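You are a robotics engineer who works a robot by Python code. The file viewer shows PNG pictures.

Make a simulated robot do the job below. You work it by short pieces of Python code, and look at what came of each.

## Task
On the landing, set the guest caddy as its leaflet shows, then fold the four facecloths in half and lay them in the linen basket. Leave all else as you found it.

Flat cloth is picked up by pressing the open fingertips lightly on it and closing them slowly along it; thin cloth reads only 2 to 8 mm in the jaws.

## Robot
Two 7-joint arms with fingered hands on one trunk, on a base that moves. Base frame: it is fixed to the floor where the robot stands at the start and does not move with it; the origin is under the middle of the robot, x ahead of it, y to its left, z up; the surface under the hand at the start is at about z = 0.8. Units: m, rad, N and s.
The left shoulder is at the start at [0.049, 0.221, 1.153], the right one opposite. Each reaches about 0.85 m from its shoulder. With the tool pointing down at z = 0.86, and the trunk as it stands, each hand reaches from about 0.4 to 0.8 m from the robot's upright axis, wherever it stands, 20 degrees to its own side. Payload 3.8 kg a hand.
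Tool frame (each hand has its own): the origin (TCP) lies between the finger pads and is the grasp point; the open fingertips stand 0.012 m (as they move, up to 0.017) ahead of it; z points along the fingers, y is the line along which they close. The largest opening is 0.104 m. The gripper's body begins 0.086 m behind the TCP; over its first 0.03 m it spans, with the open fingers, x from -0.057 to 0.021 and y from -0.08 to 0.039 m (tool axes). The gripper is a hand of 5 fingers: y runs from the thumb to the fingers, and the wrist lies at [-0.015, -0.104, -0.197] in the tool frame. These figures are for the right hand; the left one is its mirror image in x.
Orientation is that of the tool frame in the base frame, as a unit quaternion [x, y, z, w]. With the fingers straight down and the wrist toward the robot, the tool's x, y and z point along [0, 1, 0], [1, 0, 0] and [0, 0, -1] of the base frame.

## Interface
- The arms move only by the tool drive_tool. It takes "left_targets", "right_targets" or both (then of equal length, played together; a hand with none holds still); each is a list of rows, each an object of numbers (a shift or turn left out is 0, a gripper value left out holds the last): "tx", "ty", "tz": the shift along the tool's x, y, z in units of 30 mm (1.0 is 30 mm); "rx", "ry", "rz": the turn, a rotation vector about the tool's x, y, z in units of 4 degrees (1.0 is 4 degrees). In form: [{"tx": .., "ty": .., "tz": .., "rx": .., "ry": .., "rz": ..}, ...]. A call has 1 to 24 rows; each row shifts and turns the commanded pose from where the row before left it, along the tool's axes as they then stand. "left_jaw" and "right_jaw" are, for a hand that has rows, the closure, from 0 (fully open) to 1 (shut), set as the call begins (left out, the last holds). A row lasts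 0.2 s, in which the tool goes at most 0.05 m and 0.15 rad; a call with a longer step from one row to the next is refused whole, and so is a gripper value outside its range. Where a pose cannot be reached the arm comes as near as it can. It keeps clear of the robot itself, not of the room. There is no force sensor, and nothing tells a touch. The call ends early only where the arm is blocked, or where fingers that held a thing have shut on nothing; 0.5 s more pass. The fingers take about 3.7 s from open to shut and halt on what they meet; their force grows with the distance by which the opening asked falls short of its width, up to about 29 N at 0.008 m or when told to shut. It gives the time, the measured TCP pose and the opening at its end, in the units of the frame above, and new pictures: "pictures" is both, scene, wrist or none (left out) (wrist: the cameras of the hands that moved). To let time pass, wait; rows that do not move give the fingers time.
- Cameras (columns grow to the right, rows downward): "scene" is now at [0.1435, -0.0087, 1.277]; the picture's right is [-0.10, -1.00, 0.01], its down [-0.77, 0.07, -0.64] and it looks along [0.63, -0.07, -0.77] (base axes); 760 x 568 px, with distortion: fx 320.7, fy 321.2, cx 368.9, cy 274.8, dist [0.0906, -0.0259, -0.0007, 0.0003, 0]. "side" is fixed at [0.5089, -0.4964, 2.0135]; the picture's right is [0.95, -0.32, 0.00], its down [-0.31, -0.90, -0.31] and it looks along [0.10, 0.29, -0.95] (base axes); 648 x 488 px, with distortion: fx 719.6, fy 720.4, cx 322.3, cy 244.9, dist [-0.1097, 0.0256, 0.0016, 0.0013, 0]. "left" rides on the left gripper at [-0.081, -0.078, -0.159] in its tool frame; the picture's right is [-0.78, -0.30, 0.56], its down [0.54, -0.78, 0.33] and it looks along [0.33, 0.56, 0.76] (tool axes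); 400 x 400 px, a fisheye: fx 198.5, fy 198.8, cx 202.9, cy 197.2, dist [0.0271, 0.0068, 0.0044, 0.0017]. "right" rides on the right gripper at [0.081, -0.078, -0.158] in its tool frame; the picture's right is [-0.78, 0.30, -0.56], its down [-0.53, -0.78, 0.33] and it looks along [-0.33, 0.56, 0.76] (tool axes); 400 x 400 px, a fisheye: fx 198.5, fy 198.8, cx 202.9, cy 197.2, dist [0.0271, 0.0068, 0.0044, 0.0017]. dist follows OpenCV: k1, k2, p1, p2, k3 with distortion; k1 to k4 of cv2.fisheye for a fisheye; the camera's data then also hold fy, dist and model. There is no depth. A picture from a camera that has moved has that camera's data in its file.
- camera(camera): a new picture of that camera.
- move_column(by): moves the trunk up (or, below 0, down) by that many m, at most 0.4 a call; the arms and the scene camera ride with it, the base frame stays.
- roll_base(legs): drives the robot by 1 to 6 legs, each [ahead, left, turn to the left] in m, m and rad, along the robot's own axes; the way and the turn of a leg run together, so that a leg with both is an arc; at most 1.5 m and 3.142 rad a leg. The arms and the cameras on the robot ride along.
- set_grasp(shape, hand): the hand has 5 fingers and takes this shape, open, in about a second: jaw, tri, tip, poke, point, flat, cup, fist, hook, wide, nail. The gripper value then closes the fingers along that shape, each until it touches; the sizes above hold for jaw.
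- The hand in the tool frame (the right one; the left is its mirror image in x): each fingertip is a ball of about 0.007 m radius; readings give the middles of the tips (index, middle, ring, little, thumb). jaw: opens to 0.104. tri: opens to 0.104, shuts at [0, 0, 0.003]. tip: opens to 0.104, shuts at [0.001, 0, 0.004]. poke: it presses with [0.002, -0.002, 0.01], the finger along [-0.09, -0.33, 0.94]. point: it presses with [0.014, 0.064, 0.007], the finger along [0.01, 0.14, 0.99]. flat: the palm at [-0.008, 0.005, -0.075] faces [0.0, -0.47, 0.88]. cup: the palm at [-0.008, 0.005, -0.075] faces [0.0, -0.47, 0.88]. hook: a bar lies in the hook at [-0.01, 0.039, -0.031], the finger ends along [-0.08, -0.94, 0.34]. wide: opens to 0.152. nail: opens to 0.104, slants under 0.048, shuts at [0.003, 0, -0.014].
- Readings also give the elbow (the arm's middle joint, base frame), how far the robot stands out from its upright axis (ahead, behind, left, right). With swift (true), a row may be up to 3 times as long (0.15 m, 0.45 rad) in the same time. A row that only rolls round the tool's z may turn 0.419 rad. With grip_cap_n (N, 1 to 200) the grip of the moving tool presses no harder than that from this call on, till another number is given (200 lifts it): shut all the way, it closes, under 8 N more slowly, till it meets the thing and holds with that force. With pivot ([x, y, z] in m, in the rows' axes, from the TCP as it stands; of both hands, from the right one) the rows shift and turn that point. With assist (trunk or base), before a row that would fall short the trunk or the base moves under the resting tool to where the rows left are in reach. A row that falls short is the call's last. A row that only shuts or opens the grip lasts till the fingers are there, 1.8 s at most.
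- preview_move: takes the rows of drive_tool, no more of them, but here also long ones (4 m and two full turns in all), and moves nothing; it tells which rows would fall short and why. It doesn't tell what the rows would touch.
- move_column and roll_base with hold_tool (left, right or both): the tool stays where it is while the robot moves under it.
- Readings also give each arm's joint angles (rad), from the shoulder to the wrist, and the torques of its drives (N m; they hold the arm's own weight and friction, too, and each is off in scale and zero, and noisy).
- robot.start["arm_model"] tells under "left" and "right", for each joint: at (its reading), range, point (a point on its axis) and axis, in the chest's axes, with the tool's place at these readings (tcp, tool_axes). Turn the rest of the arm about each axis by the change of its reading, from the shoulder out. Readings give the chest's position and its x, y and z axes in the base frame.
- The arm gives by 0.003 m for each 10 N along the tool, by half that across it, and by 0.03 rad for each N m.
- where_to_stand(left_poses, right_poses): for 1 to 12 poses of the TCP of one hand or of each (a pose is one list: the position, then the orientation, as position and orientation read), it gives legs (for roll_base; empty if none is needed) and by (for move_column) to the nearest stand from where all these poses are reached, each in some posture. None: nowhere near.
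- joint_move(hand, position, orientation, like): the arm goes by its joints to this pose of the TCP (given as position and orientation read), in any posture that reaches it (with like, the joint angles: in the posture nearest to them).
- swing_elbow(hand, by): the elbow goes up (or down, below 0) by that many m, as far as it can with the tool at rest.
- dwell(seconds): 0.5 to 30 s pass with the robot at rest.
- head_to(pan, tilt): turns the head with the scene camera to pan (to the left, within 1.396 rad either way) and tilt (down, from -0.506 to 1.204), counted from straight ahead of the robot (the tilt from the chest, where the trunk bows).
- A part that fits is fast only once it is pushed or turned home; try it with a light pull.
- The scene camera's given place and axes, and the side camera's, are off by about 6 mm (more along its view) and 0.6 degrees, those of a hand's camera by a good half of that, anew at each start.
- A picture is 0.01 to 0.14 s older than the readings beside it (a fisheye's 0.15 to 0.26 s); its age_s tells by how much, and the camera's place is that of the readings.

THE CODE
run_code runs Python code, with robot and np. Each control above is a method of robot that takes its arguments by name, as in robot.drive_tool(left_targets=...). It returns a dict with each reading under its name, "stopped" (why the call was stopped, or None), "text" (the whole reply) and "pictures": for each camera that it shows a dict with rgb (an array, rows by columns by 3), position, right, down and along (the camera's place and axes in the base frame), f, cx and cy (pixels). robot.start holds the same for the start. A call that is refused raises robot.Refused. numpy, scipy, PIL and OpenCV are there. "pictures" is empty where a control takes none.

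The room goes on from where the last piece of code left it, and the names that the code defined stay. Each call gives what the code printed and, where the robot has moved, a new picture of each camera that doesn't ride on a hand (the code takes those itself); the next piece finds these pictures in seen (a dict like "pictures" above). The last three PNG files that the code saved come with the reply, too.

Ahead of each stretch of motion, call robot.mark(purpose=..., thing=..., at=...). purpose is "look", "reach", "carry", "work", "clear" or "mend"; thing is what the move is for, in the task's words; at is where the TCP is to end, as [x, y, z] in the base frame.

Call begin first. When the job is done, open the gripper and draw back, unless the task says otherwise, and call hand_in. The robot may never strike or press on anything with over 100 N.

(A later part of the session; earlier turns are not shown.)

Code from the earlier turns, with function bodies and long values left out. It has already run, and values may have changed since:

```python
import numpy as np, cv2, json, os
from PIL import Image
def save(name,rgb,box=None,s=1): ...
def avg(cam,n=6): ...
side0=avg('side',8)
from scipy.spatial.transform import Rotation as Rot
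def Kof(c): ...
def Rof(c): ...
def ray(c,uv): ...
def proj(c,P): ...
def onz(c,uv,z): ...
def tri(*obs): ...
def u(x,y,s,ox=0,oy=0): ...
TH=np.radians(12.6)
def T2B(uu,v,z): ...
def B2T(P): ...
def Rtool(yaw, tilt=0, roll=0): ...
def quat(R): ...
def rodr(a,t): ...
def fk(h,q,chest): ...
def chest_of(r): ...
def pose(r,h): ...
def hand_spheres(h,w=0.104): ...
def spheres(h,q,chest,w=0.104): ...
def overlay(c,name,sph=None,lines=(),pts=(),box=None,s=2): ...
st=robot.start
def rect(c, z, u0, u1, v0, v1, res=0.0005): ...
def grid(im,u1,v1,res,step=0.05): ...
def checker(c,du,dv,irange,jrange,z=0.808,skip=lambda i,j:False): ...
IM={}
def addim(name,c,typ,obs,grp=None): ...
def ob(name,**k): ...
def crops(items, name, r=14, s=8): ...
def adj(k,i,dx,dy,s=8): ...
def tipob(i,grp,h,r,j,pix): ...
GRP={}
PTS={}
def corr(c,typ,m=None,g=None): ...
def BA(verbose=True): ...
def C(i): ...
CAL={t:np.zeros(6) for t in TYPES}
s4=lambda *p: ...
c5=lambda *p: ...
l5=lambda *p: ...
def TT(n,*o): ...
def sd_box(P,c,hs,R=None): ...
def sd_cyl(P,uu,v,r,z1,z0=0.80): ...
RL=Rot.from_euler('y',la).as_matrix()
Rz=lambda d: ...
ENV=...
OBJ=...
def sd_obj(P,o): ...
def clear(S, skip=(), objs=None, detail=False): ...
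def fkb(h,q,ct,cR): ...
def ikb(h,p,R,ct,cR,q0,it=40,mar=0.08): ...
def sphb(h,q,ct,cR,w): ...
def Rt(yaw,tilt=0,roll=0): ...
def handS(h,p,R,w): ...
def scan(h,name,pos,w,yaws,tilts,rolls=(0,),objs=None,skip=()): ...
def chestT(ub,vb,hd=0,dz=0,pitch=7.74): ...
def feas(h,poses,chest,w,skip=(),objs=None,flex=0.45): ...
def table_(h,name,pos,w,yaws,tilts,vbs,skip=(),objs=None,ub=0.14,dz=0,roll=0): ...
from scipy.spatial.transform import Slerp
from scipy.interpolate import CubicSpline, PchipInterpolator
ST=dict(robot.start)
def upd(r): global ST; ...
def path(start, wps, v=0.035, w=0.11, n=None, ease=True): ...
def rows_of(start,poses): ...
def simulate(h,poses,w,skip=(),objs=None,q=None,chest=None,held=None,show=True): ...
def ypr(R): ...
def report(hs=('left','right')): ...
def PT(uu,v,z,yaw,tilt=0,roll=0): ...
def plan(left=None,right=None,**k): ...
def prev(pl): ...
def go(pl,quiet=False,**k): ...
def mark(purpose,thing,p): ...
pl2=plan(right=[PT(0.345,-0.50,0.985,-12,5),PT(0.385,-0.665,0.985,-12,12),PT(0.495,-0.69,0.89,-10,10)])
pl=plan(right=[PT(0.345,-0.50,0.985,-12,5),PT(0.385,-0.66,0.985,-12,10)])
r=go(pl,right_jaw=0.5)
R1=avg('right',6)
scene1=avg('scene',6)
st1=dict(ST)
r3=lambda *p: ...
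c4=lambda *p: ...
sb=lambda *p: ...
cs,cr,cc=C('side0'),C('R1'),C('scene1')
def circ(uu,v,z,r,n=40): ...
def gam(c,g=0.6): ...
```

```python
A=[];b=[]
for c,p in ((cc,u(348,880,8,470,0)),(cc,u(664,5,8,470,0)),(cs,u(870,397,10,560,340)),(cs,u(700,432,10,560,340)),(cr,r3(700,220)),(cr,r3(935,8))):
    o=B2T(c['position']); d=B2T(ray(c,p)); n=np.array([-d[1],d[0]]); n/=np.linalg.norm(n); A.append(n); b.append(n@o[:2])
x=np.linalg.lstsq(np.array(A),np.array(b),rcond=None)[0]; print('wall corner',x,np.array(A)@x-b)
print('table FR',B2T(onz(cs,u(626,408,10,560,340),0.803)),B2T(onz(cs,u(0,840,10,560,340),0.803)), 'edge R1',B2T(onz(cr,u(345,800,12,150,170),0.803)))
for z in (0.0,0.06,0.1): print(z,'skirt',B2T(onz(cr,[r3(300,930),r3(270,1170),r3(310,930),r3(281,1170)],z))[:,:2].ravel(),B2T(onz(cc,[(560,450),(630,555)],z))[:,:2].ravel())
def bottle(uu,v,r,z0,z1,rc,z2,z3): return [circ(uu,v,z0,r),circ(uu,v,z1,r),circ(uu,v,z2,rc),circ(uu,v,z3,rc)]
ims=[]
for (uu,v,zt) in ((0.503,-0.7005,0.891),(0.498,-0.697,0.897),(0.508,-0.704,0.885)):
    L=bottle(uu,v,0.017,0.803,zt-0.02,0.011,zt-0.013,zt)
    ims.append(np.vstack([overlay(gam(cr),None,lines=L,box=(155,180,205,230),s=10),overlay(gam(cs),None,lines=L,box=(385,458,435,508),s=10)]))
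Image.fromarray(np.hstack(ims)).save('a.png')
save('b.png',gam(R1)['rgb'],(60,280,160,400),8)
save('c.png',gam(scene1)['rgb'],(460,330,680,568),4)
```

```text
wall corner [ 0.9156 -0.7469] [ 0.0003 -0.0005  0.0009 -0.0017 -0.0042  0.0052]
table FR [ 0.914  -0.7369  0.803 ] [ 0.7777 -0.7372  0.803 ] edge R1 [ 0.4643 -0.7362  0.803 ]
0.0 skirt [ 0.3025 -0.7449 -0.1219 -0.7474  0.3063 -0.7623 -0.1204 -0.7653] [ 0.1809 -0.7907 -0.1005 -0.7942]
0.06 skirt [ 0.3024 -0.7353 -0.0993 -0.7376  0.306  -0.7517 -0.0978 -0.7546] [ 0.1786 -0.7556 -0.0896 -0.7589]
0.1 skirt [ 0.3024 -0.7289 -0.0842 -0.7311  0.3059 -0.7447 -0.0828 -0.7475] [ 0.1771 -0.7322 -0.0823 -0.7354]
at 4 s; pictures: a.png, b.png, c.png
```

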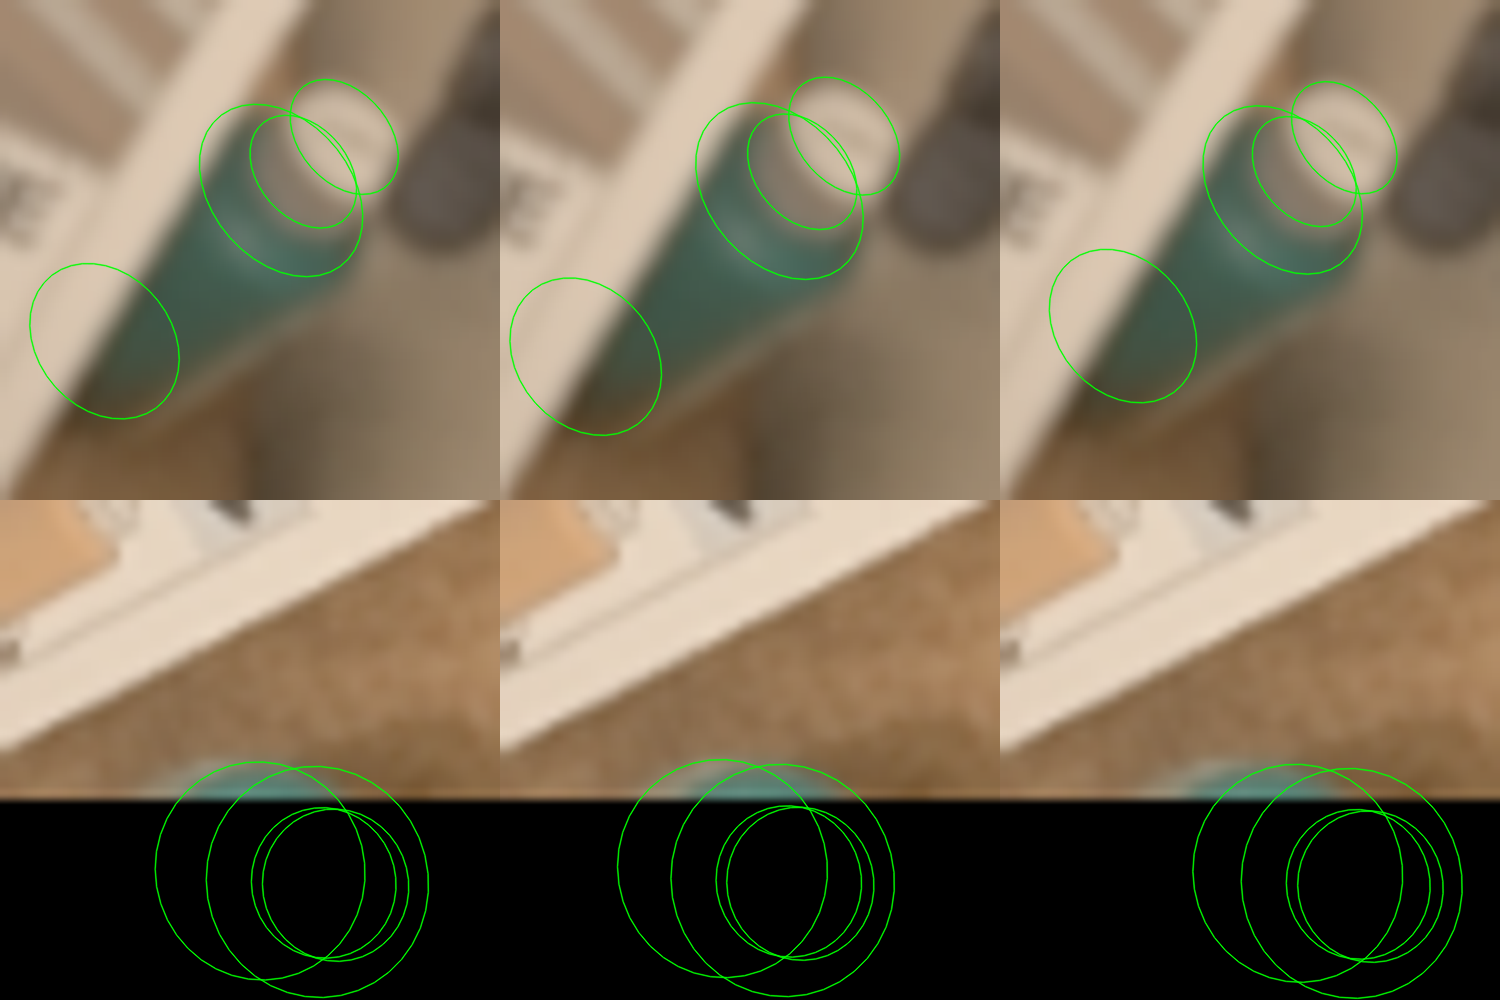

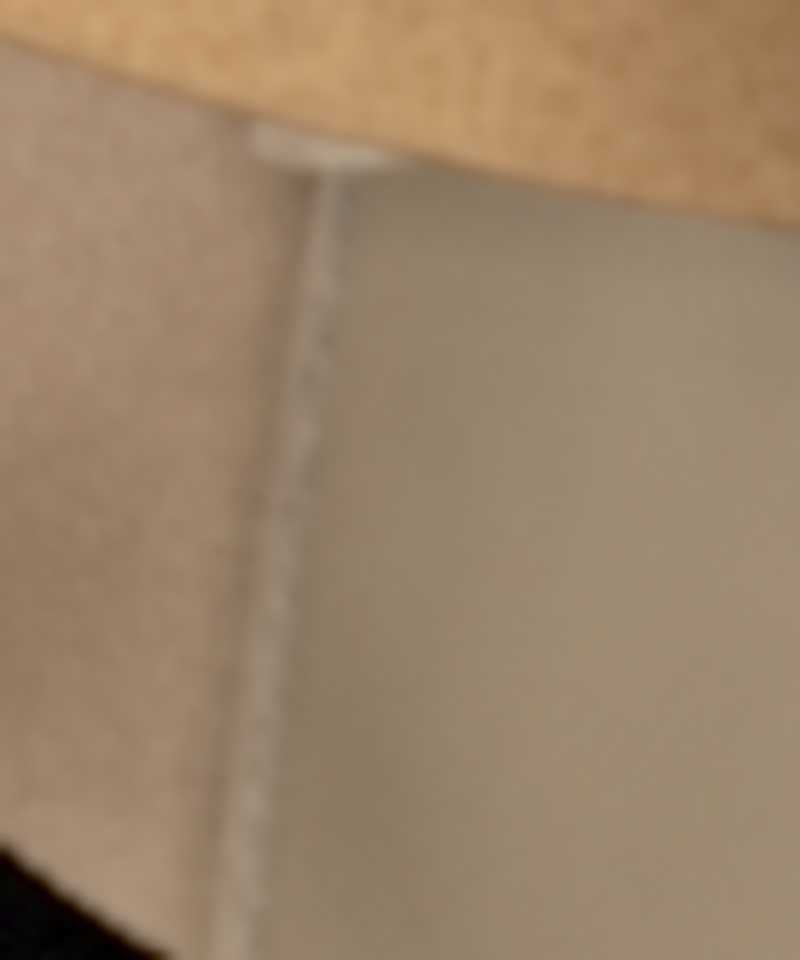

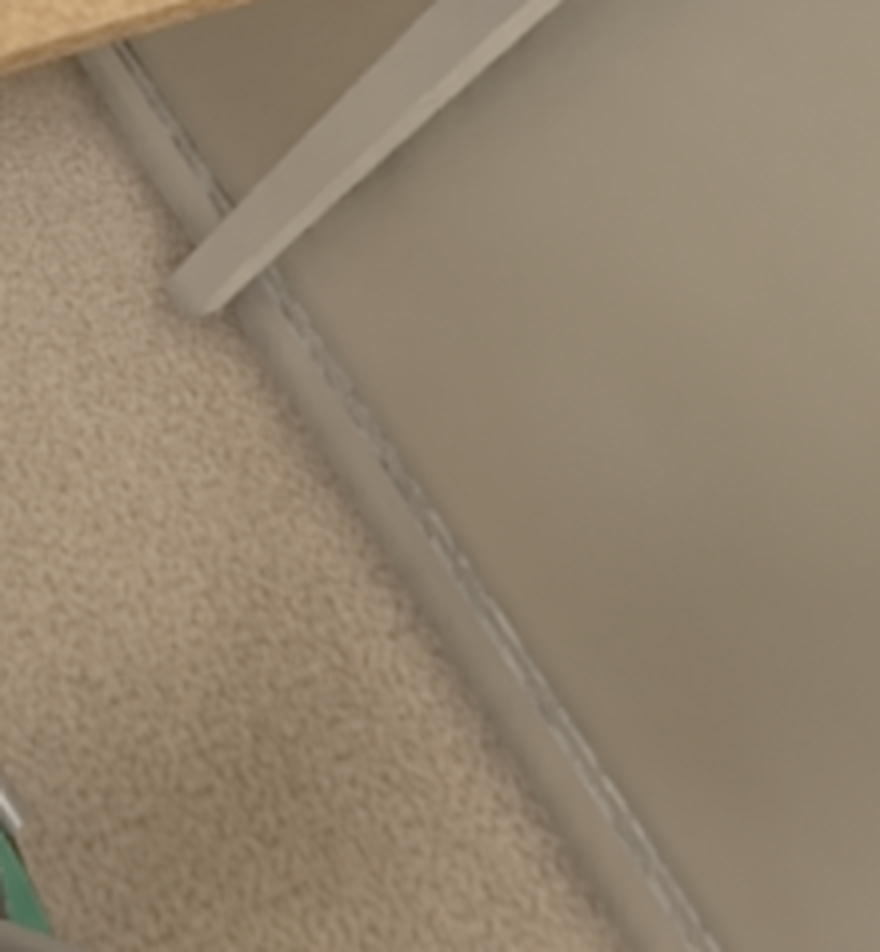

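```python
def prof(c,vs,us,z):
    P=np.array([[T2B(a,v-0.0045*(0.3-a),z) for a in us] for v in vs]); m=proj(c,P.reshape(-1,3)).reshape(len(vs),len(us),2).astype(np.float32)
    return cv2.remap(c['rgb'].astype(np.float32),m[...,0],m[...,1],cv2.INTER_CUBIC)
vs=np.arange(-0.66,-0.82,-0.0005); us=np.linspace(0.3,-0.05,200)
rows=[]
for z in (0.0,0.08):
    ims=[]
    for c in (C('R1'),C('R0'),C('scene1')):
        im=prof(c,vs,us,z).transpose(1,0,2); im=np.clip((im-im.min())/(im.max()-im.min())*255,0,255).astype(np.uint8).copy()
        for v in np.arange(-0.68,-0.81,-0.02): x=int((-0.66-v)/0.0005); cv2.line(im,(x,0),(x,14),(0,255,255),1); cv2.putText(im,'%d'%round(-v*100),(x-8,26),0,0.4,(0,255,255),1)
        ims.append(im)
    rows.append(np.hstack(ims))
Image.fromarray(np.vstack(rows)).resize((1920,800),Image.BICUBIC).save('a.png')
for i in ('R1','R0','scene1'): print(i,B2T(C(i)['position']))
# hand outline check
def toolpts(p,R,X): return np.asarray(X)@R.T+p
p,R=pose(st,'right'); p=p+GRP['R0'][:3]
ax=np.array([0,0.602,0.799])
L=[toolpts(p,R,[np.array([x,-0.0713,-0.1533])+ax*t+np.array([0,0.799,-0.602])*0.02 for t in np.linspace(-0.02,0.15,5)]) for x in (-0.058,0.023)]
overlay(gam(C('side0')),'b.png',lines=L,box=(70,270,290,400),s=6)
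p,R=pose(st1,'right'); p=p+GRP['R1'][:3]
L=[toolpts(p,R,[(0.01,y,z) for y in np.linspace(-0.06,0.06,7)]) for z in np.arange(0,-0.101,-0.02)]+[toolpts(p,R,[(0.01,y,z) for z in np.linspace(0,-0.1,6)]) for y in np.arange(-0.06,0.061,0.02)]
overlay(gam(C('scene1')),'c.png',lines=L,box=(640,70,760,230),s=7)
```

```text
R1 [ 0.3015 -0.5646  1.1248]
R0 [ 0.2876 -0.2677  1.1058]
scene1 [ 0.1326 -0.0425  1.2792]
at 4 s; pictures: a.png, b.png, c.png
```

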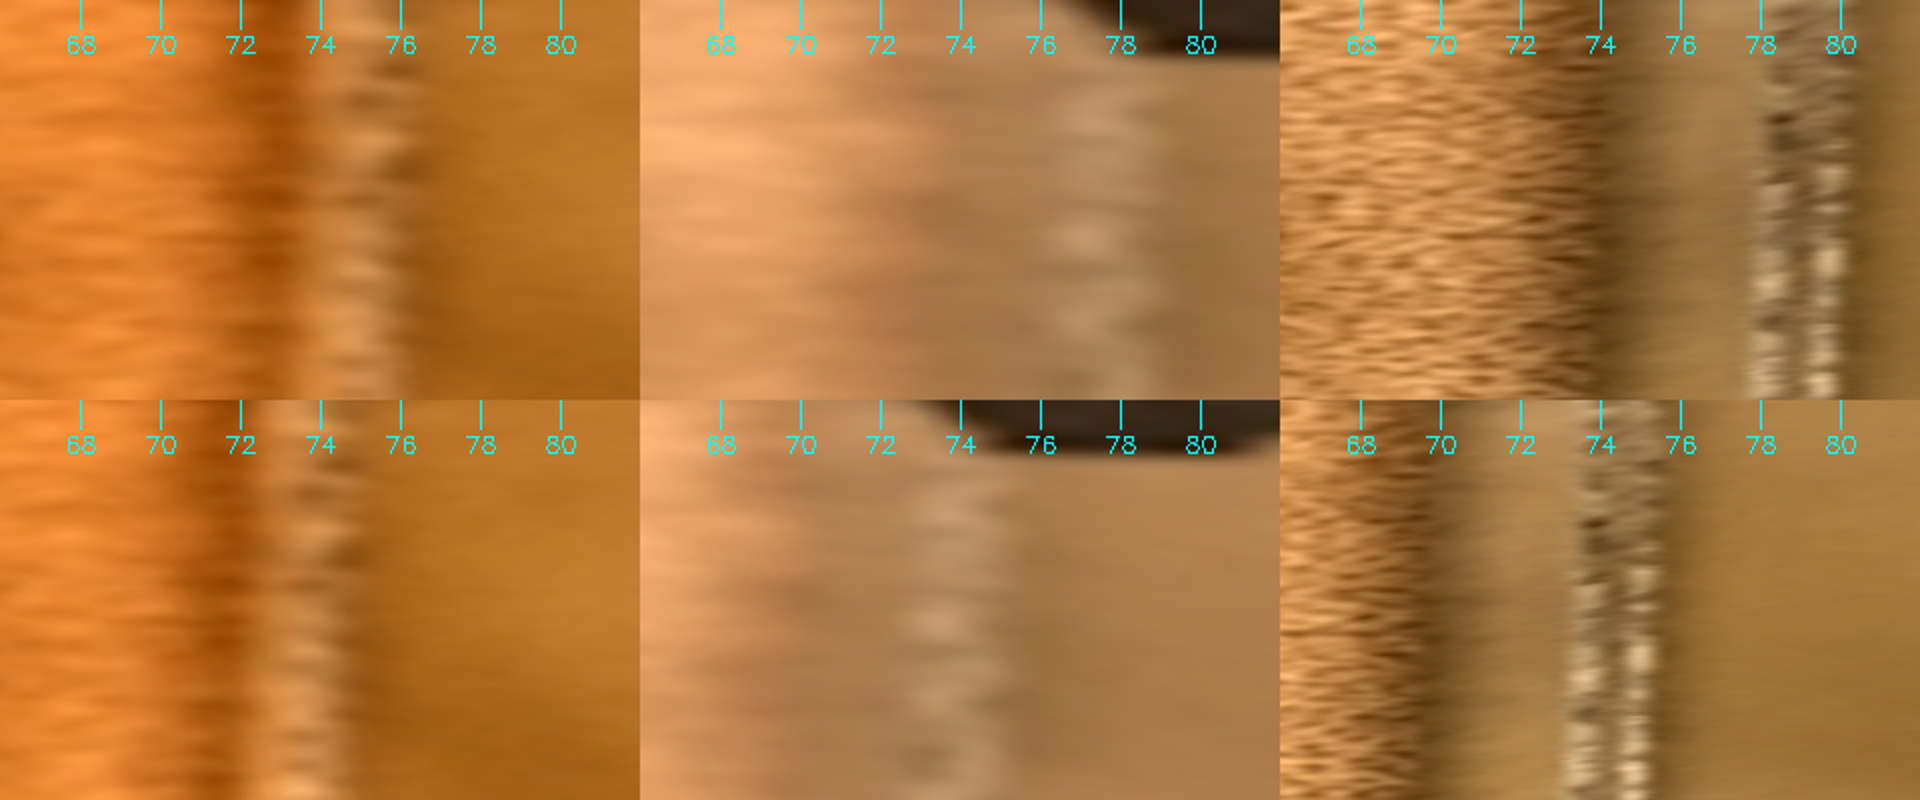

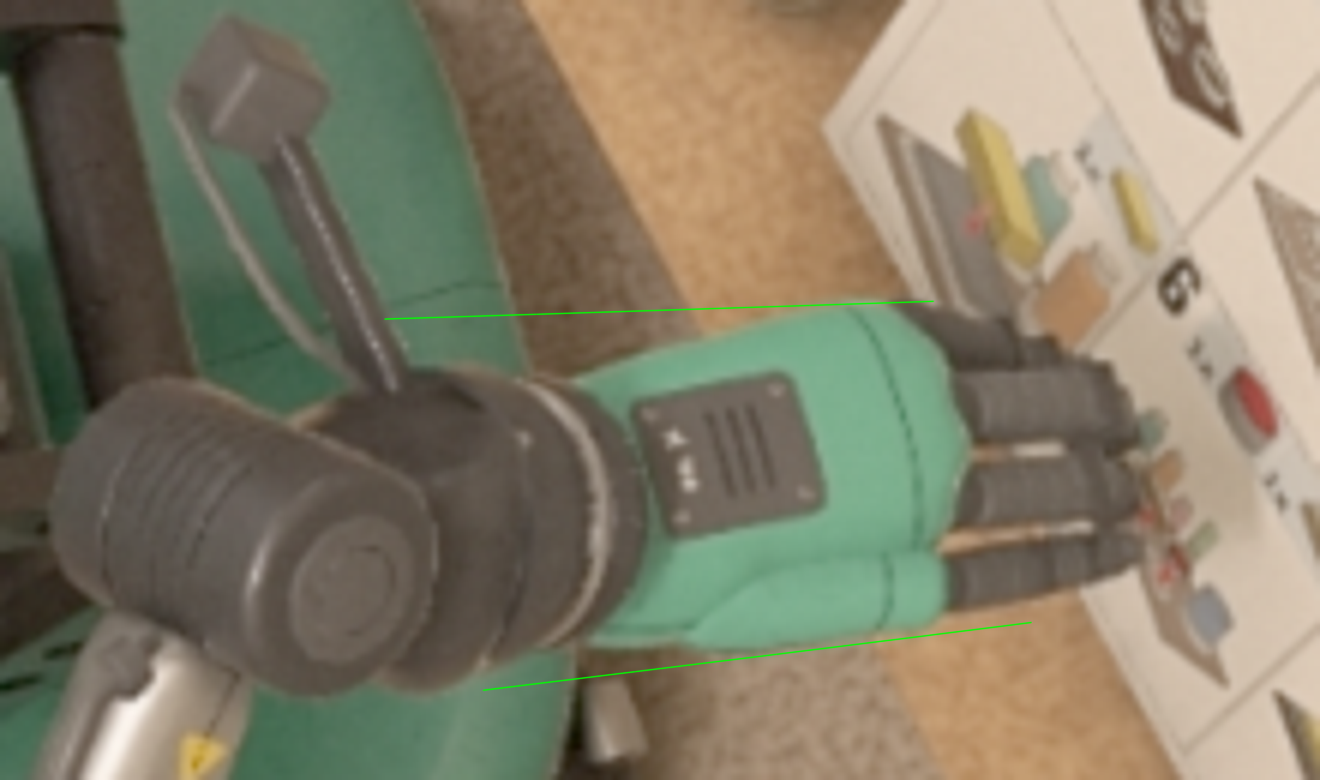

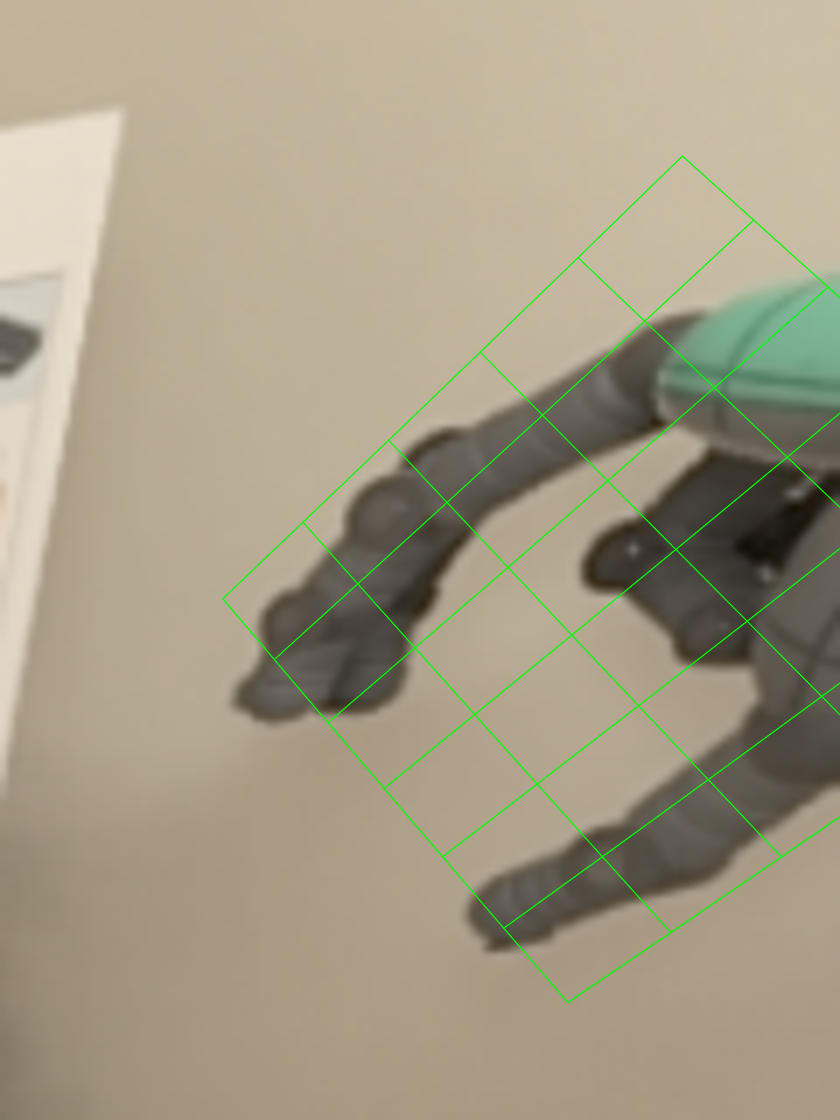

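```python
SHAPE=dict(left='jaw',right='tri')
def hand_spheres(h,w=0.104):
    s=[]; f=w/2+0.007; tri_=SHAPE[h]=='tri'
    F=[(0.008,0.012,0),(-0.009,-0.008,0)]+([] if tri_ else [(-0.028,-0.026,-0.004),(-0.043,-0.043,-0.02)])
    for x,xb,dz in F:
        yp=0.047+0.42*(f-0.033); zp=-0.031-0.1*(f-0.033)
        s+=[(x,f,0.003+dz,0.0078),(x,0.5*(f+yp)+0.003,-0.012+dz*.8,0.0075),((2*x+xb)/3,yp,zp+dz*.6,0.008),((x+2*xb)/3,0.5*(yp+0.028),-0.052+dz*.4,0.008),(xb,0.026,-0.072+dz*.4,0.011)]
    if tri_: s+=[(-0.027,0.006,-0.039,.008),(-0.026,-0.011,-0.04,.008),(-0.025,-0.008,-0.053,.008),(-0.028,0.016,-0.056,.009),(-0.028,0.026,-0.074,.011),(-0.043,0.008,-0.05,.008),(-0.039,-0.008,-0.05,.008),(-0.044,0.014,-0.066,.009),(-0.043,0.02,-0.083,.012)]
    s+=[(0,-f,0.002,0.008),(0.001,-0.8*f-0.013,-0.016,0.009),(0.002,-0.55*f-0.026,-0.035,0.0105),(0.003,-0.3*f-0.032,-0.058,0.016),(0.002,-0.036,-0.08,0.019)]
    s+=[(0.009,0.016,-0.082,.014),(0.006,-0.005,-0.096,.014),(0.002,-0.028,-0.112,.015),(-0.043,0.008,-0.094,.014),(-0.044,-0.008,-0.104,.014),(-0.044,-0.024,-0.114,.014),(-0.04,-0.04,-0.122,.016),(-0.017,0.016,-0.087,.018),(-0.018,-0.01,-0.102,.022),(-0.018,-0.035,-0.11,.026)]
    s+=[(-0.016,-0.056,-0.133,0.032),(-0.015,-0.072,-0.154,0.032),(-0.015,-0.088,-0.175,0.031)]
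    s+=[(0.083,-0.082,-0.163,0.021),(0.06,-0.08,-0.162,0.012),(0.04,-0.085,-0.165,0.014),(0.022,-0.085,-0.165,0.014)]
    s=np.array(s)
    if h=='left': s[:,0]*=-1
    return s
ENV['wallR']=lambda P:P[...,1]+0.750
ENV['wallB']=lambda P:0.9245+0.012*(P[...,1]+0.15)-P[...,0]
ENV['leaflet']=lambda P:sd_box(P,(0.4585,-0.445,0.9375),(0.004,0.2095,0.150),RL)
ENV['table']=lambda P:sd_box(P,(0.62,-0.05,0.789),(0.298,0.686,0.015))
ZT=0.804
OBJ['teal']=('c',0.500,-0.6985,0.017,0.876)
def gpose(uu,v,z,yaw,tilt,roll,off=(0,0,0.003)):
    R=Rt(yaw,tilt,roll); return T2B(uu,v,z)-R@np.array(off),R
for ti in (0,8):
  print('tilt',ti)
  for ro in (-4,-6,-8,-10,-12,4,6,8,10,12):
    print(ro,[int(1e4*clear(handS('right',*gpose(0.5,-0.6985,0.8875,y,ti,ro),0.045),skip=('teal',)))/10 for y in (-25,-20,-15,-10,-5,0,5)])
```

```text
tilt 0
-4 [-2.3, -2.0, -1.3, -0.3, 0.8, 1.0, -3.5]
-6 [0.1, 0.9, 1.6, 2.7, 4.1, 4.8, 3.4]
-8 [-2.4, 0.0, 2.8, 5.8, 7.2, 8.2, 8.2]
-10 [-5.0, -2.7, 0.0, 2.9, 6.1, 7.4, 7.6]
-12 [-7.6, -5.3, -2.8, 0.0, 3.2, 4.2, 4.3]
4 [-13.2, -13.2, -12.9, -12.7, -13.2, -22.4, -31.3]
6 [-15.8, -15.9, -15.6, -15.9, -20.1, -29.3, -38.2]
8 [-18.3, -18.6, -18.7, -19.1, -26.9, -36.1, -45.0]
10 [-20.8, -21.1, -21.7, -24.1, -33.7, -43.0, -51.8]
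12 [-23.2, -23.7, -24.6, -30.8, -40.4, -49.7, -58.6]
tilt 8
-4 [0.0, 2.2, 1.9, 1.9, 2.0, 0.9, -7.0]
-6 [-2.6, 1.3, 5.0, 5.0, 5.3, 4.7, -0.6]
-8 [-5.3, -1.3, 2.7, 6.9, 8.4, 8.3, 5.7]
-10 [-8.0, -4.0, 0.0, 4.2, 5.6, 7.1, 8.9]
-12 [-10.7, -6.7, -2.5, 1.0, 2.3, 3.8, 5.6]
4 [-8.2, -9.2, -9.8, -10.4, -11.5, -21.2, -32.5]
6 [-10.9, -12.0, -12.7, -13.6, -16.0, -27.6, -38.8]
8 [-13.4, -14.6, -15.4, -16.7, -22.3, -33.9, -45.1]
10 [-16.0, -17.3, -18.2, -19.8, -28.5, -40.1, -51.3]
12 [-18.5, -19.8, -21.1, -22.8, -34.7, -46.3, -57.5]
at 4 s; pictures: none, as the robot has not moved
```

```python
G=lambda uu,v,z,y,ti=6,ro=-8: gpose(uu,v,z,y,ti,ro)
wps=[G(0.425,-0.686,0.962,-6,8,-6),G(0.478,-0.696,0.925,-4),G(0.499,-0.6985,0.905,-4),G(0.5,-0.6985,0.8875,-4)]
pl=plan(right=wps,v=0.012)
OBJ['teal']=('c',0.500,-0.6985,0.012,0.894)
qg=simulate('right',pl['right'],0.05); prev(pl)
for p,R in pl['right']: print(B2T(p),clear(handS('right',p,R,0.05),detail=True)[:3])
def ubmax(hd): return 0.322-0.02-(0.157*np.cos(np.radians(hd))+0.127*abs(np.sin(np.radians(hd))))
for hd in (-12.6,0,12):
  for vb in (0.05,0.1,0.15,0.2):
    ch=chestT(ubmax(hd),vb,hd); o=[]
    for y in (-30,-15,0):
        s0=G(0.40,vb-0.25,1.02,hd); 
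        q,e=ikb('right',s0[0][None],s0[1][None],ch[0],ch[1],np.array([st['right_joint angles']]))
        ps=path(s0,[G(0.55,-0.11,1.02,y),G(0.8,-0.12,0.98,y),G(0.862,-0.1386,0.95,y),G(0.862,-0.1386,0.902,y)]); w=[]
        for p,R in ps:
            q,e=ikb('right',p[None],R[None],ch[0],ch[1],q,it=12,mar=0.03); S,P=sphb('right',q,ch[0],ch[1],0.022); w.append(clear(S[0],('ring_teal',),None,True)[0])
        o.append('y%d %s r%.3f e%.3f'%(y,min(w),np.linalg.norm(P[0,5]-P[0,1]),e[0]))
    print(hd,vb,' | '.join(o))
```

```text
right n 16 worst [((0.0083, 'leaflet', 24), 10, 6.874331143716882e-16), ((0.0083, 'wallR', 15), 13, 2.7356282813339233e-16), ((0.0083, 'wallR', 15), 14, 2.843818876827381e-16)] maxerr 0.0000 
   q [ 1.05  0.9  -0.43  0.81  1.18 -0.98 -0.65] elbow [ 0.115 -0.479  1.057] reach 0.593
every row is in reach
[ 0.3886 -0.6633  0.9841] [(0.0319, 'wallR', 18), (0.045, 'leaflet', 0), (0.1095, 'teal', 5)]
[ 0.3963 -0.6698  0.9804] [(0.0272, 'wallR', 18), (0.0377, 'leaflet', 0), (0.1012, 'teal', 5)]
[ 0.4048 -0.6762  0.976 ] [(0.0227, 'wallR', 18), (0.0309, 'leaflet', 0), (0.0921, 'teal', 5)]
[ 0.4136 -0.6815  0.9712] [(0.0194, 'wallR', 18), (0.0254, 'leaflet', 0), (0.0828, 'teal', 0)]
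[ 0.4226 -0.6852  0.9661] [(0.0178, 'wallR', 18), (0.0214, 'leaflet', 0), (0.0734, 'teal', 0)]
[ 0.432  -0.6872  0.9606] [(0.0166, 'wallR', 18), (0.018, 'leaflet', 2), (0.0644, 'teal', 0)]
[ 0.4414 -0.6891  0.9547] [(0.0152, 'wallR', 18), (0.0172, 'leaflet', 2), (0.0556, 'teal', 0)]
[ 0.4508 -0.6909  0.9484] [(0.014, 'wallR', 18), (0.015, 'leaflet', 3), (0.0473, 'teal', 0)]
[ 0.46   -0.6926  0.9418] [(0.0128, 'wallR', 18), (0.0133, 'leaflet', 4), (0.0397, 'teal', 0)]
[ 0.4691 -0.6941  0.9349] [(0.0087, 'leaflet', 4), (0.0118, 'wallR', 17), (0.0326, 'teal', 0)]
[ 0.4778 -0.6956  0.9279] [(0.0083, 'leaflet', 24), (0.0108, 'wallR', 15), (0.0253, 'teal', 0)]
[ 0.4879 -0.6969  0.9207] [(0.0085, 'leaflet', 24), (0.0094, 'wallR', 15), (0.0199, 'teal', 0)]
[ 0.4966 -0.6979  0.9129] [(0.0085, 'wallR', 15), (0.0108, 'leaflet', 25), (0.0177, 'teal', 0)]
[ 0.4992 -0.6981  0.9035] [(0.0083, 'wallR', 15), (0.0095, 'leaflet', 25), (0.0129, 'teal', 19)]
[ 0.4997 -0.6981  0.8942] [(0.0083, 'wallR', 15), (0.0094, 'leaflet', 25), (0.012, 'teal', 19)]
[ 0.4997 -0.6981  0.8905] [(0.0083, 'wallR', 15), (0.0094, 'leaflet', 25), (0.0119, 'teal', 19)]
-12.6 0.05 y-30 (0.027, 'leaflet', 6) r0.562 e0.370 | y-15 (0.0232, 'leaflet', 5) r0.559 e0.333 | y0 (0.0166, 'leaflet', 5) r0.555 e0.319
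-12.6 0.1 y-30 (0.0276, 'leaflet', 0) r0.569 e0.339 | y-15 (0.0262, 'leaflet', 0) r0.559 e0.321 | y0 (0.0252, 'leaflet', 0) r0.563 e0.296
-12.6 0.15 y-30 (0.0457, 'leaflet', 6) r0.567 e0.337 | y-15 (0.0422, 'leaflet', 6) r0.563 e0.311 | y0 (0.0389, 'leaflet', 6) r0.577 e0.262
-12.6 0.2 y-30 (0.0732, 'leaflet', 6) r0.570 e0.329 | y-15 (0.0696, 'leaflet', 6) r0.567 e0.307 | y0 (0.0661, 'leaflet', 6) r0.583 e0.264
0 0.05 y-30 (-0.0114, 'leaflet', 19) r0.570 e0.107 | y-15 (0.0034, 'bN', 51) r0.558 e0.000 | y0 (-0.0079, 'leaflet', 4) r0.547 e0.000
0 0.1 y-30 (-0.0227, 'table', 5) r0.570 e0.000 | y-15 (-0.0231, 'table', 13) r0.553 e0.000 | y0 (-0.023, 'table', 9) r0.545 e0.000
0 0.15 y-30 (-0.0042, 'table', 4) r0.568 e0.000 | y-15 (0.0136, 'bL', 51) r0.553 e0.000 | y0 (0.0015, 'bN', 51) r0.548 e0.000
0 0.2 y-30 (0.0153, 'wallB', 2) r0.569 e0.000 | y-15 (0.0008, 'table', 0) r0.557 e0.000 | y0 (0.0175, 'wallB', 7) r0.556 e0.000
12 0.05 y-30 (0.001, 'table', 2) r0.553 e0.000 | y-15 (0.0013, 'bN', 51) r0.534 e0.000 | y0 (-0.001, 'table', 4) r0.524 e0.000
12 0.1 y-30 (-0.0055, 'bL', 3) r0.547 e0.000 | y-15 (-0.0025, 'table', 4) r0.531 e0.000 | y0 (-0.0302, 'leaflet', 52) r0.524 e0.000
12 0.15 y-30 (-0.0037, 'bL', 51) r0.546 e0.000 | y-15 (-0.0168, 'table', 3) r0.532 e0.000 | y0 (-0.0175, 'table', 8) r0.528 e0.000
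12 0.2 y-30 (-0.0185, 'table', 8) r0.549 e0.000 | y-15 (-0.0225, 'table', 7) r0.538 e0.000 | y0 (-0.0104, 'bN', 2) r0.538 e0.000
at 4 s; pictures: scene, side
```

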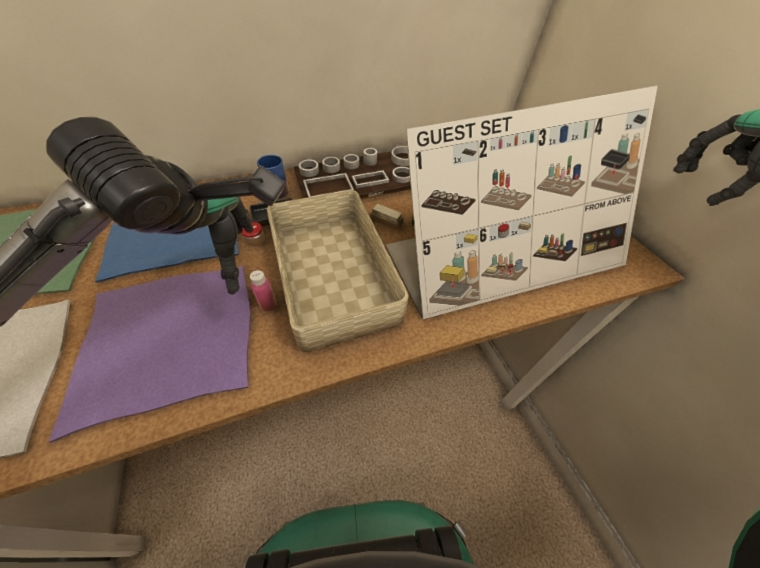

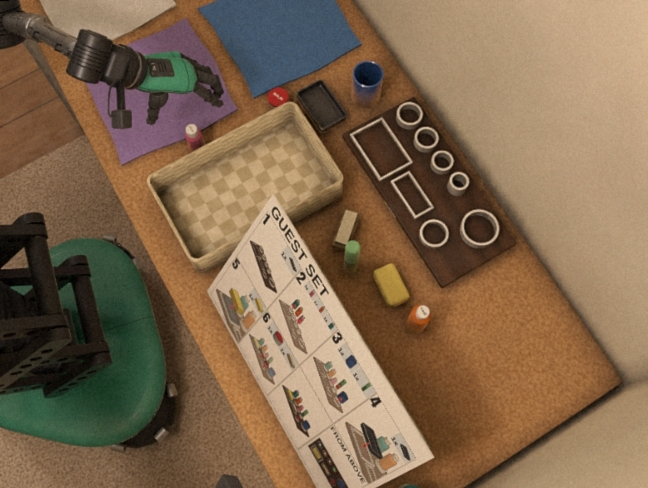

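```python
mark('reach','teal bottle',G(0.5,-0.6985,0.8875,-4)[0])
pl=plan(right=[G(0.425,-0.686,0.962,-6,8,-6),G(0.466,-0.694,0.934,-4)],v=0.016)
r=go(pl,right_jaw=0.52)
R2=avg('right',6); scene2=avg('scene',4); side2=avg('side',4); st2=dict(ST)
def cam(c,t): return corr(c,t)
LEAF=[np.array([PTS[k] for k in ('lBL','lTL','lTR','lBR','lBL')])]
def seg(P,n=12): P=np.array(P); return np.vstack([np.linspace(P[i],P[i+1],n) for i in range(len(P)-1)])
LEAF=[seg(LEAF[0])]
L=bottle(0.5,-0.6985,0.017,0.804,0.872,0.011,0.881,0.894)+LEAF
tips=lambda r,h: toolpts(*pose(r,h),r[h+'_fingertips'])
overlay(gam(cam(R2,'right')),'a.png',lines=L,pts=tips(ST,'right')[[0,1,4]],box=(80,100,320,330),s=5)
overlay(gam(cam(side2,'side')),'b.png',lines=L,box=(220,388,480,488),s=5)
overlay(gam(cam(scene2,'scene')),'c.png',lines=L,pts=tips(ST,'right')[[0,1,4]],box=(580,60,760,300),s=4)
```

```text
right uvz [ 0.4657 -0.6933  0.9363] yaw,tilt,roll [-4.1  6.2 -8. ] w 0.0502 q [0.92, 1.058, -0.36, 1.072, 1.227, -1.063, -0.513] elbow [ 0.069 -0.497  1.064]
stopped None t 5.8 base [-0.0018, -0.0001, 0.0] chest [0.0094, -0.0001, 1.1575] [0.9908, 0.0001, -0.1351]
at 6 s; pictures: scene, side, a.png, b.png, c.png
```

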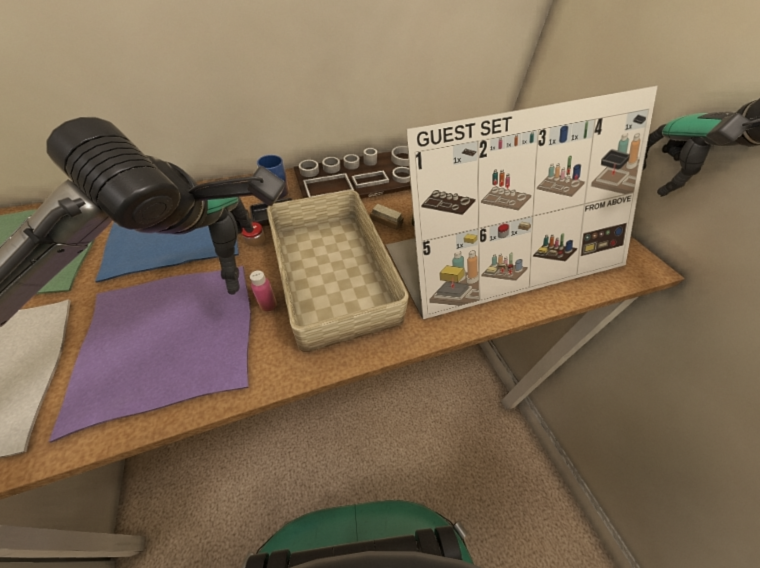

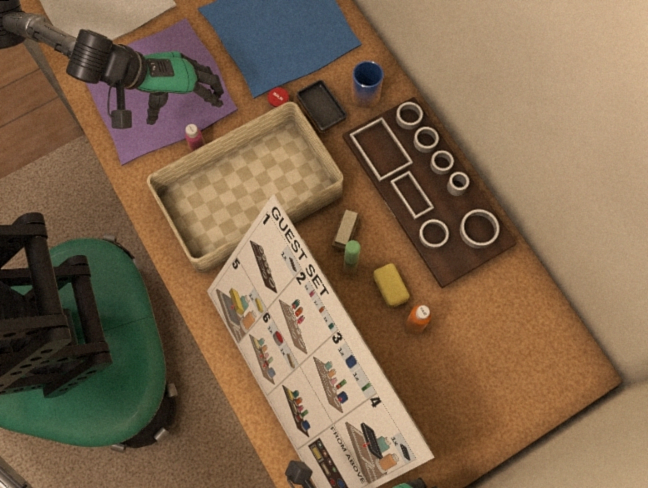

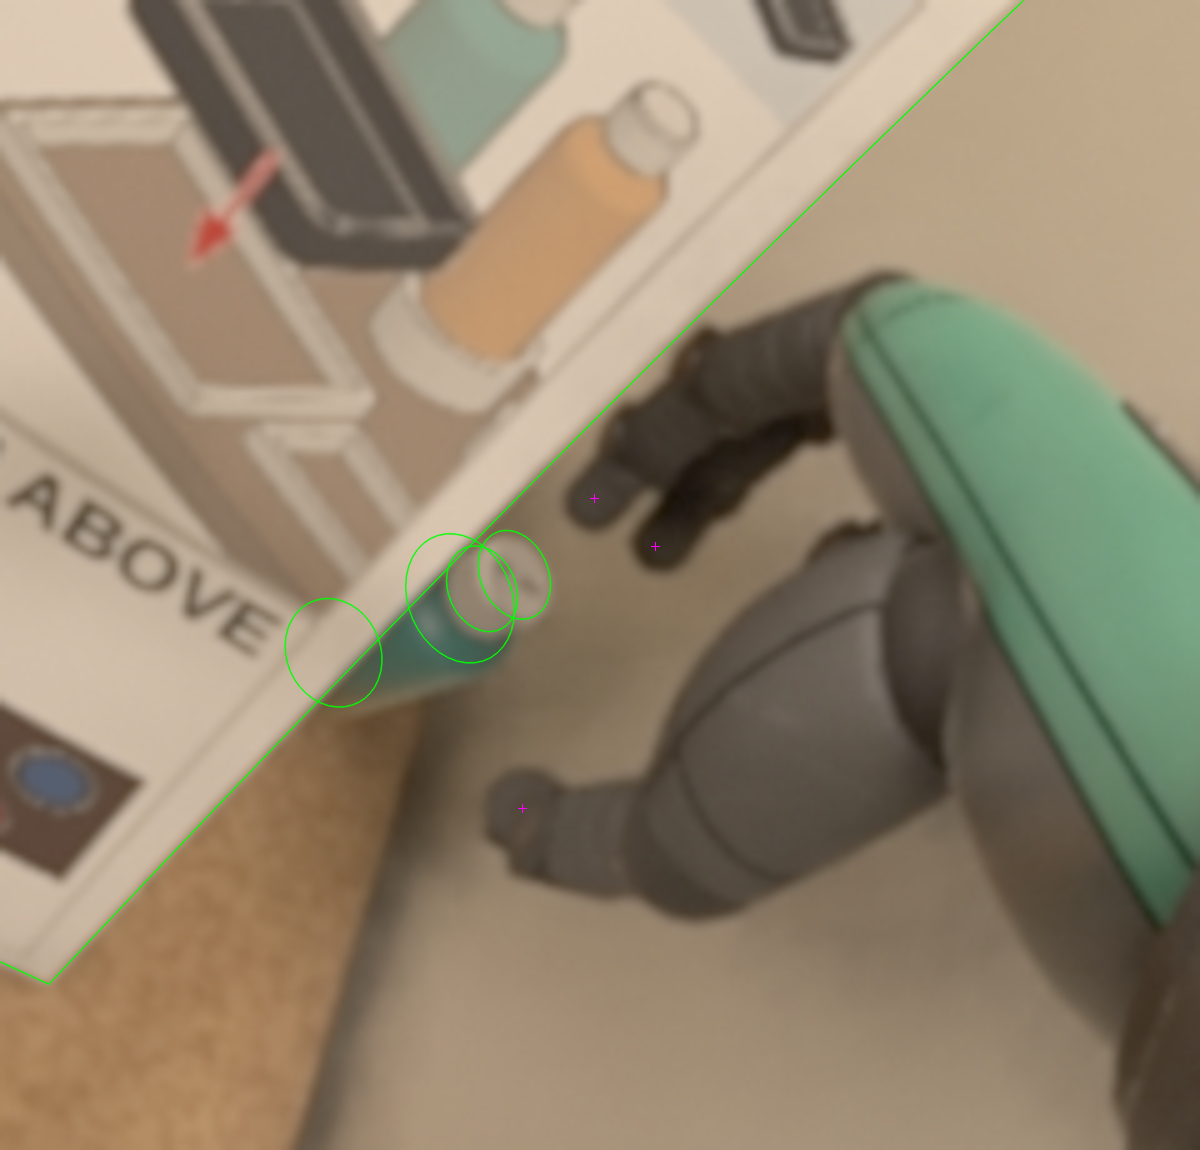

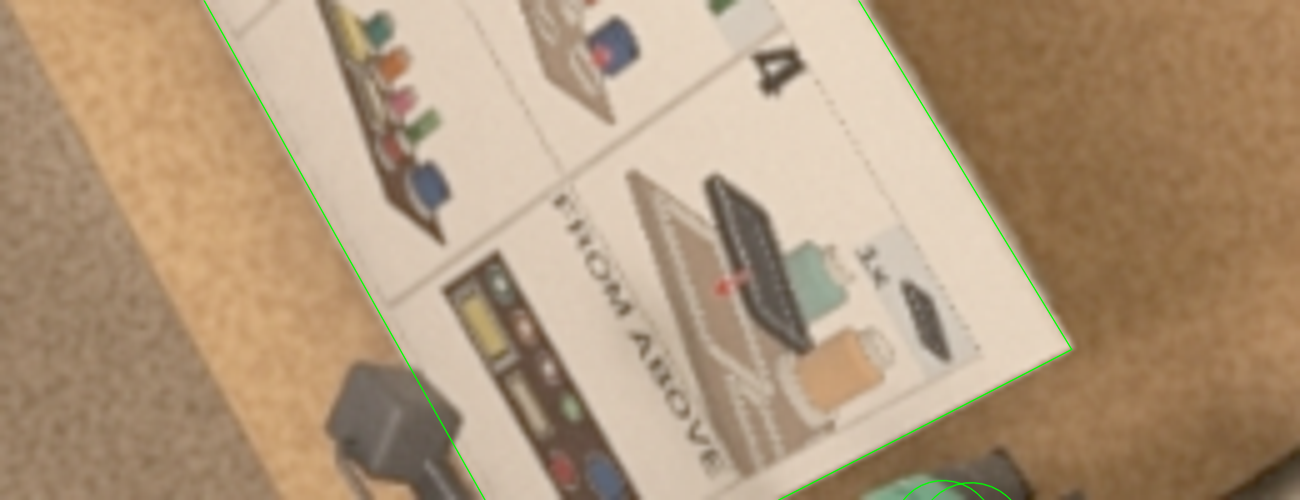

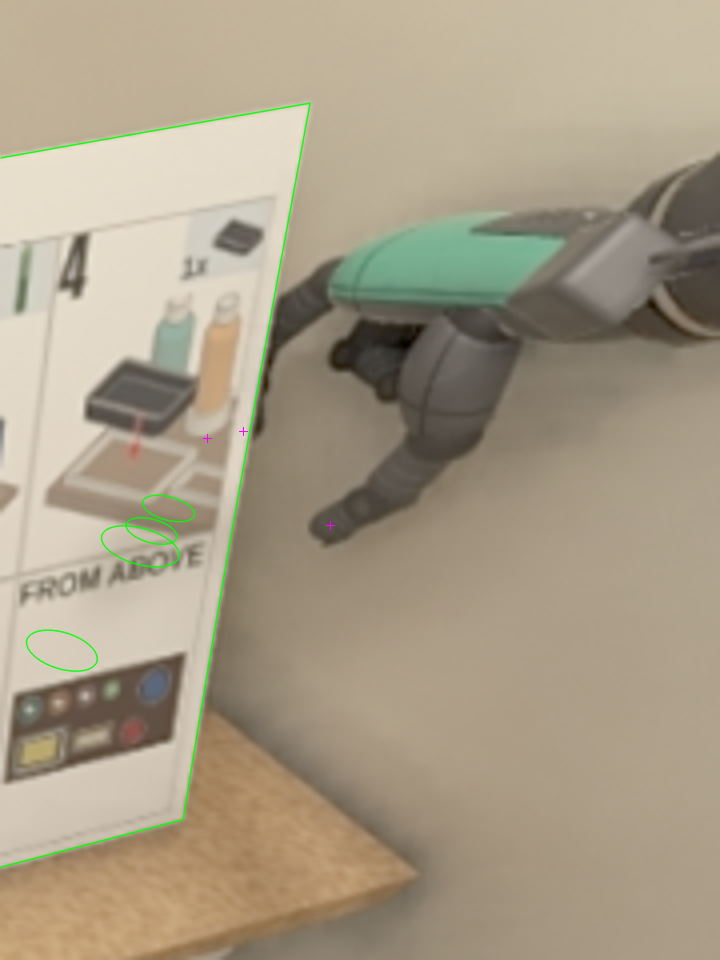

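```python
addim('R2',R2,'right',{}); addim('scene2',scene2,'scene',{},grp='scene0')
cr=cam(R2,'right')
for k in ('lTR','lBR','tNR','x34','faTL','faBL','faTR','faBR','inTR'): IM['R2']['obs'][k]=tuple(proj(cr,PTS[k]))
ob('teal',R1=u(474,290,12,150,170),R2=u(519,581,5,80,100))
crops([(IM['R2']['c'],p,k) for k,p in IM['R2']['obs'].items()]+[(R1,IM['R1']['obs']['teal'],'teal R1')],'a.png')
```

```text
at 6 s; pictures: a.png
```

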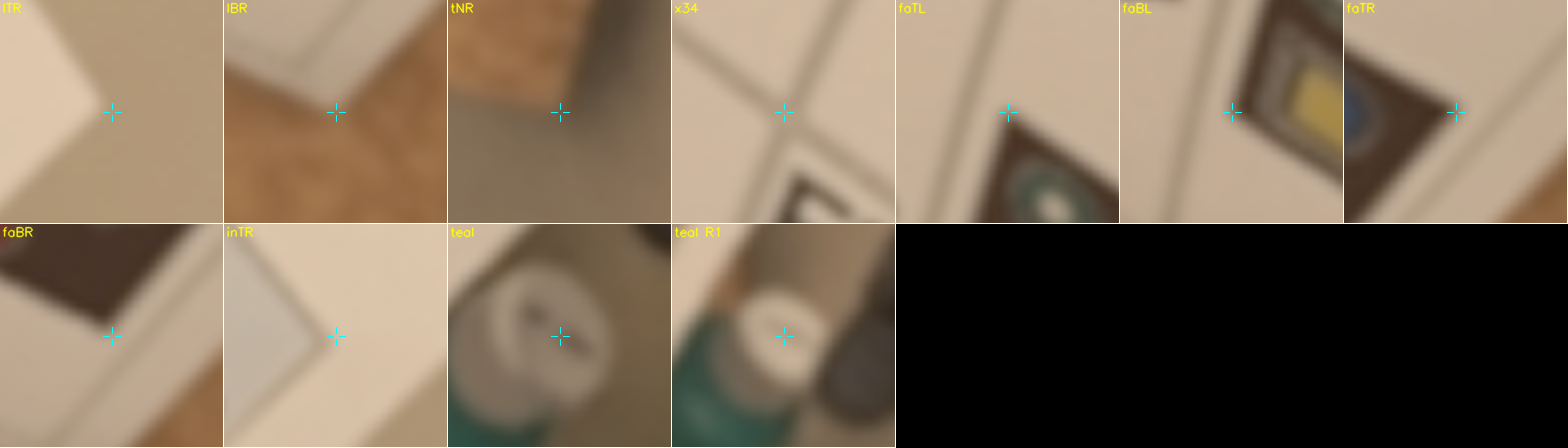

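```python
for k,dx,dy in [('lTR',-7,-10),('lBR',-1,2),('tNR',5,-2),('x34',-1,-1),('faTL',-1,2),('faBL',1,-2),('faTR',2,-6),('faBR',-2,-4),('inTR',-11,2),('teal',-9,-4)]: adj(k,'R2',dx,dy)
adj('teal','R1',3,1)
r5=lambda *p:u(*p,5,80,100)
tipob('R2','R2','right',st2,0,r5(596,500)); tipob('R2','R2','right',st2,1,r5(662,542)); tipob('R2','R2','right',st2,4,r5(524,806)); tipob('scene2','R2','right',st2,4,u(328,525,4,580,60))
BA(False)
print(B2T(PTS['teal']),'R2',GRP['R2'],B2T(GRP['R2'][:3]),CAL['right'], B2T(PTS['lTR']))
cr=C('R2')
for z in (0.890,0.894,0.898): print(B2T(onz(cr,IM['R2']['obs']['teal'],z)))
ims=[]
for zt in (0.890,0.894,0.898):
    uu,v,_=B2T(onz(cr,IM['R2']['obs']['teal'],zt)); L=bottle(uu,v,0.017,0.804,zt-0.021,0.0105,zt-0.013,zt)
    ims.append(np.vstack([overlay(gam(cr),None,lines=L,box=(135,198,197,250),s=8),overlay(gam(C('R1')),None,lines=L,box=(147,180,209,232),s=8),overlay(gam(C('side0')),None,lines=L,box=(380,475,442,495),s=8)]))
Image.fromarray(np.hstack(ims)).save('a.png')
```

```text
[ 0.4963 -0.6968  0.8971] R2 [-0.0001 -0.0002  0.0003  0.0015  0.0002 -0.001 ] [-0.0001 -0.0002  0.0003] [ 0.0005  0.0032  0.0059 -0.0066  0.0016 -0.0013] [ 0.5272 -0.6538  1.069 ]
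[ 0.5011 -0.7009  0.89  ]
[ 0.4984 -0.6985  0.894 ]
[ 0.4957 -0.696   0.898 ]
at 6 s; pictures: a.png
```

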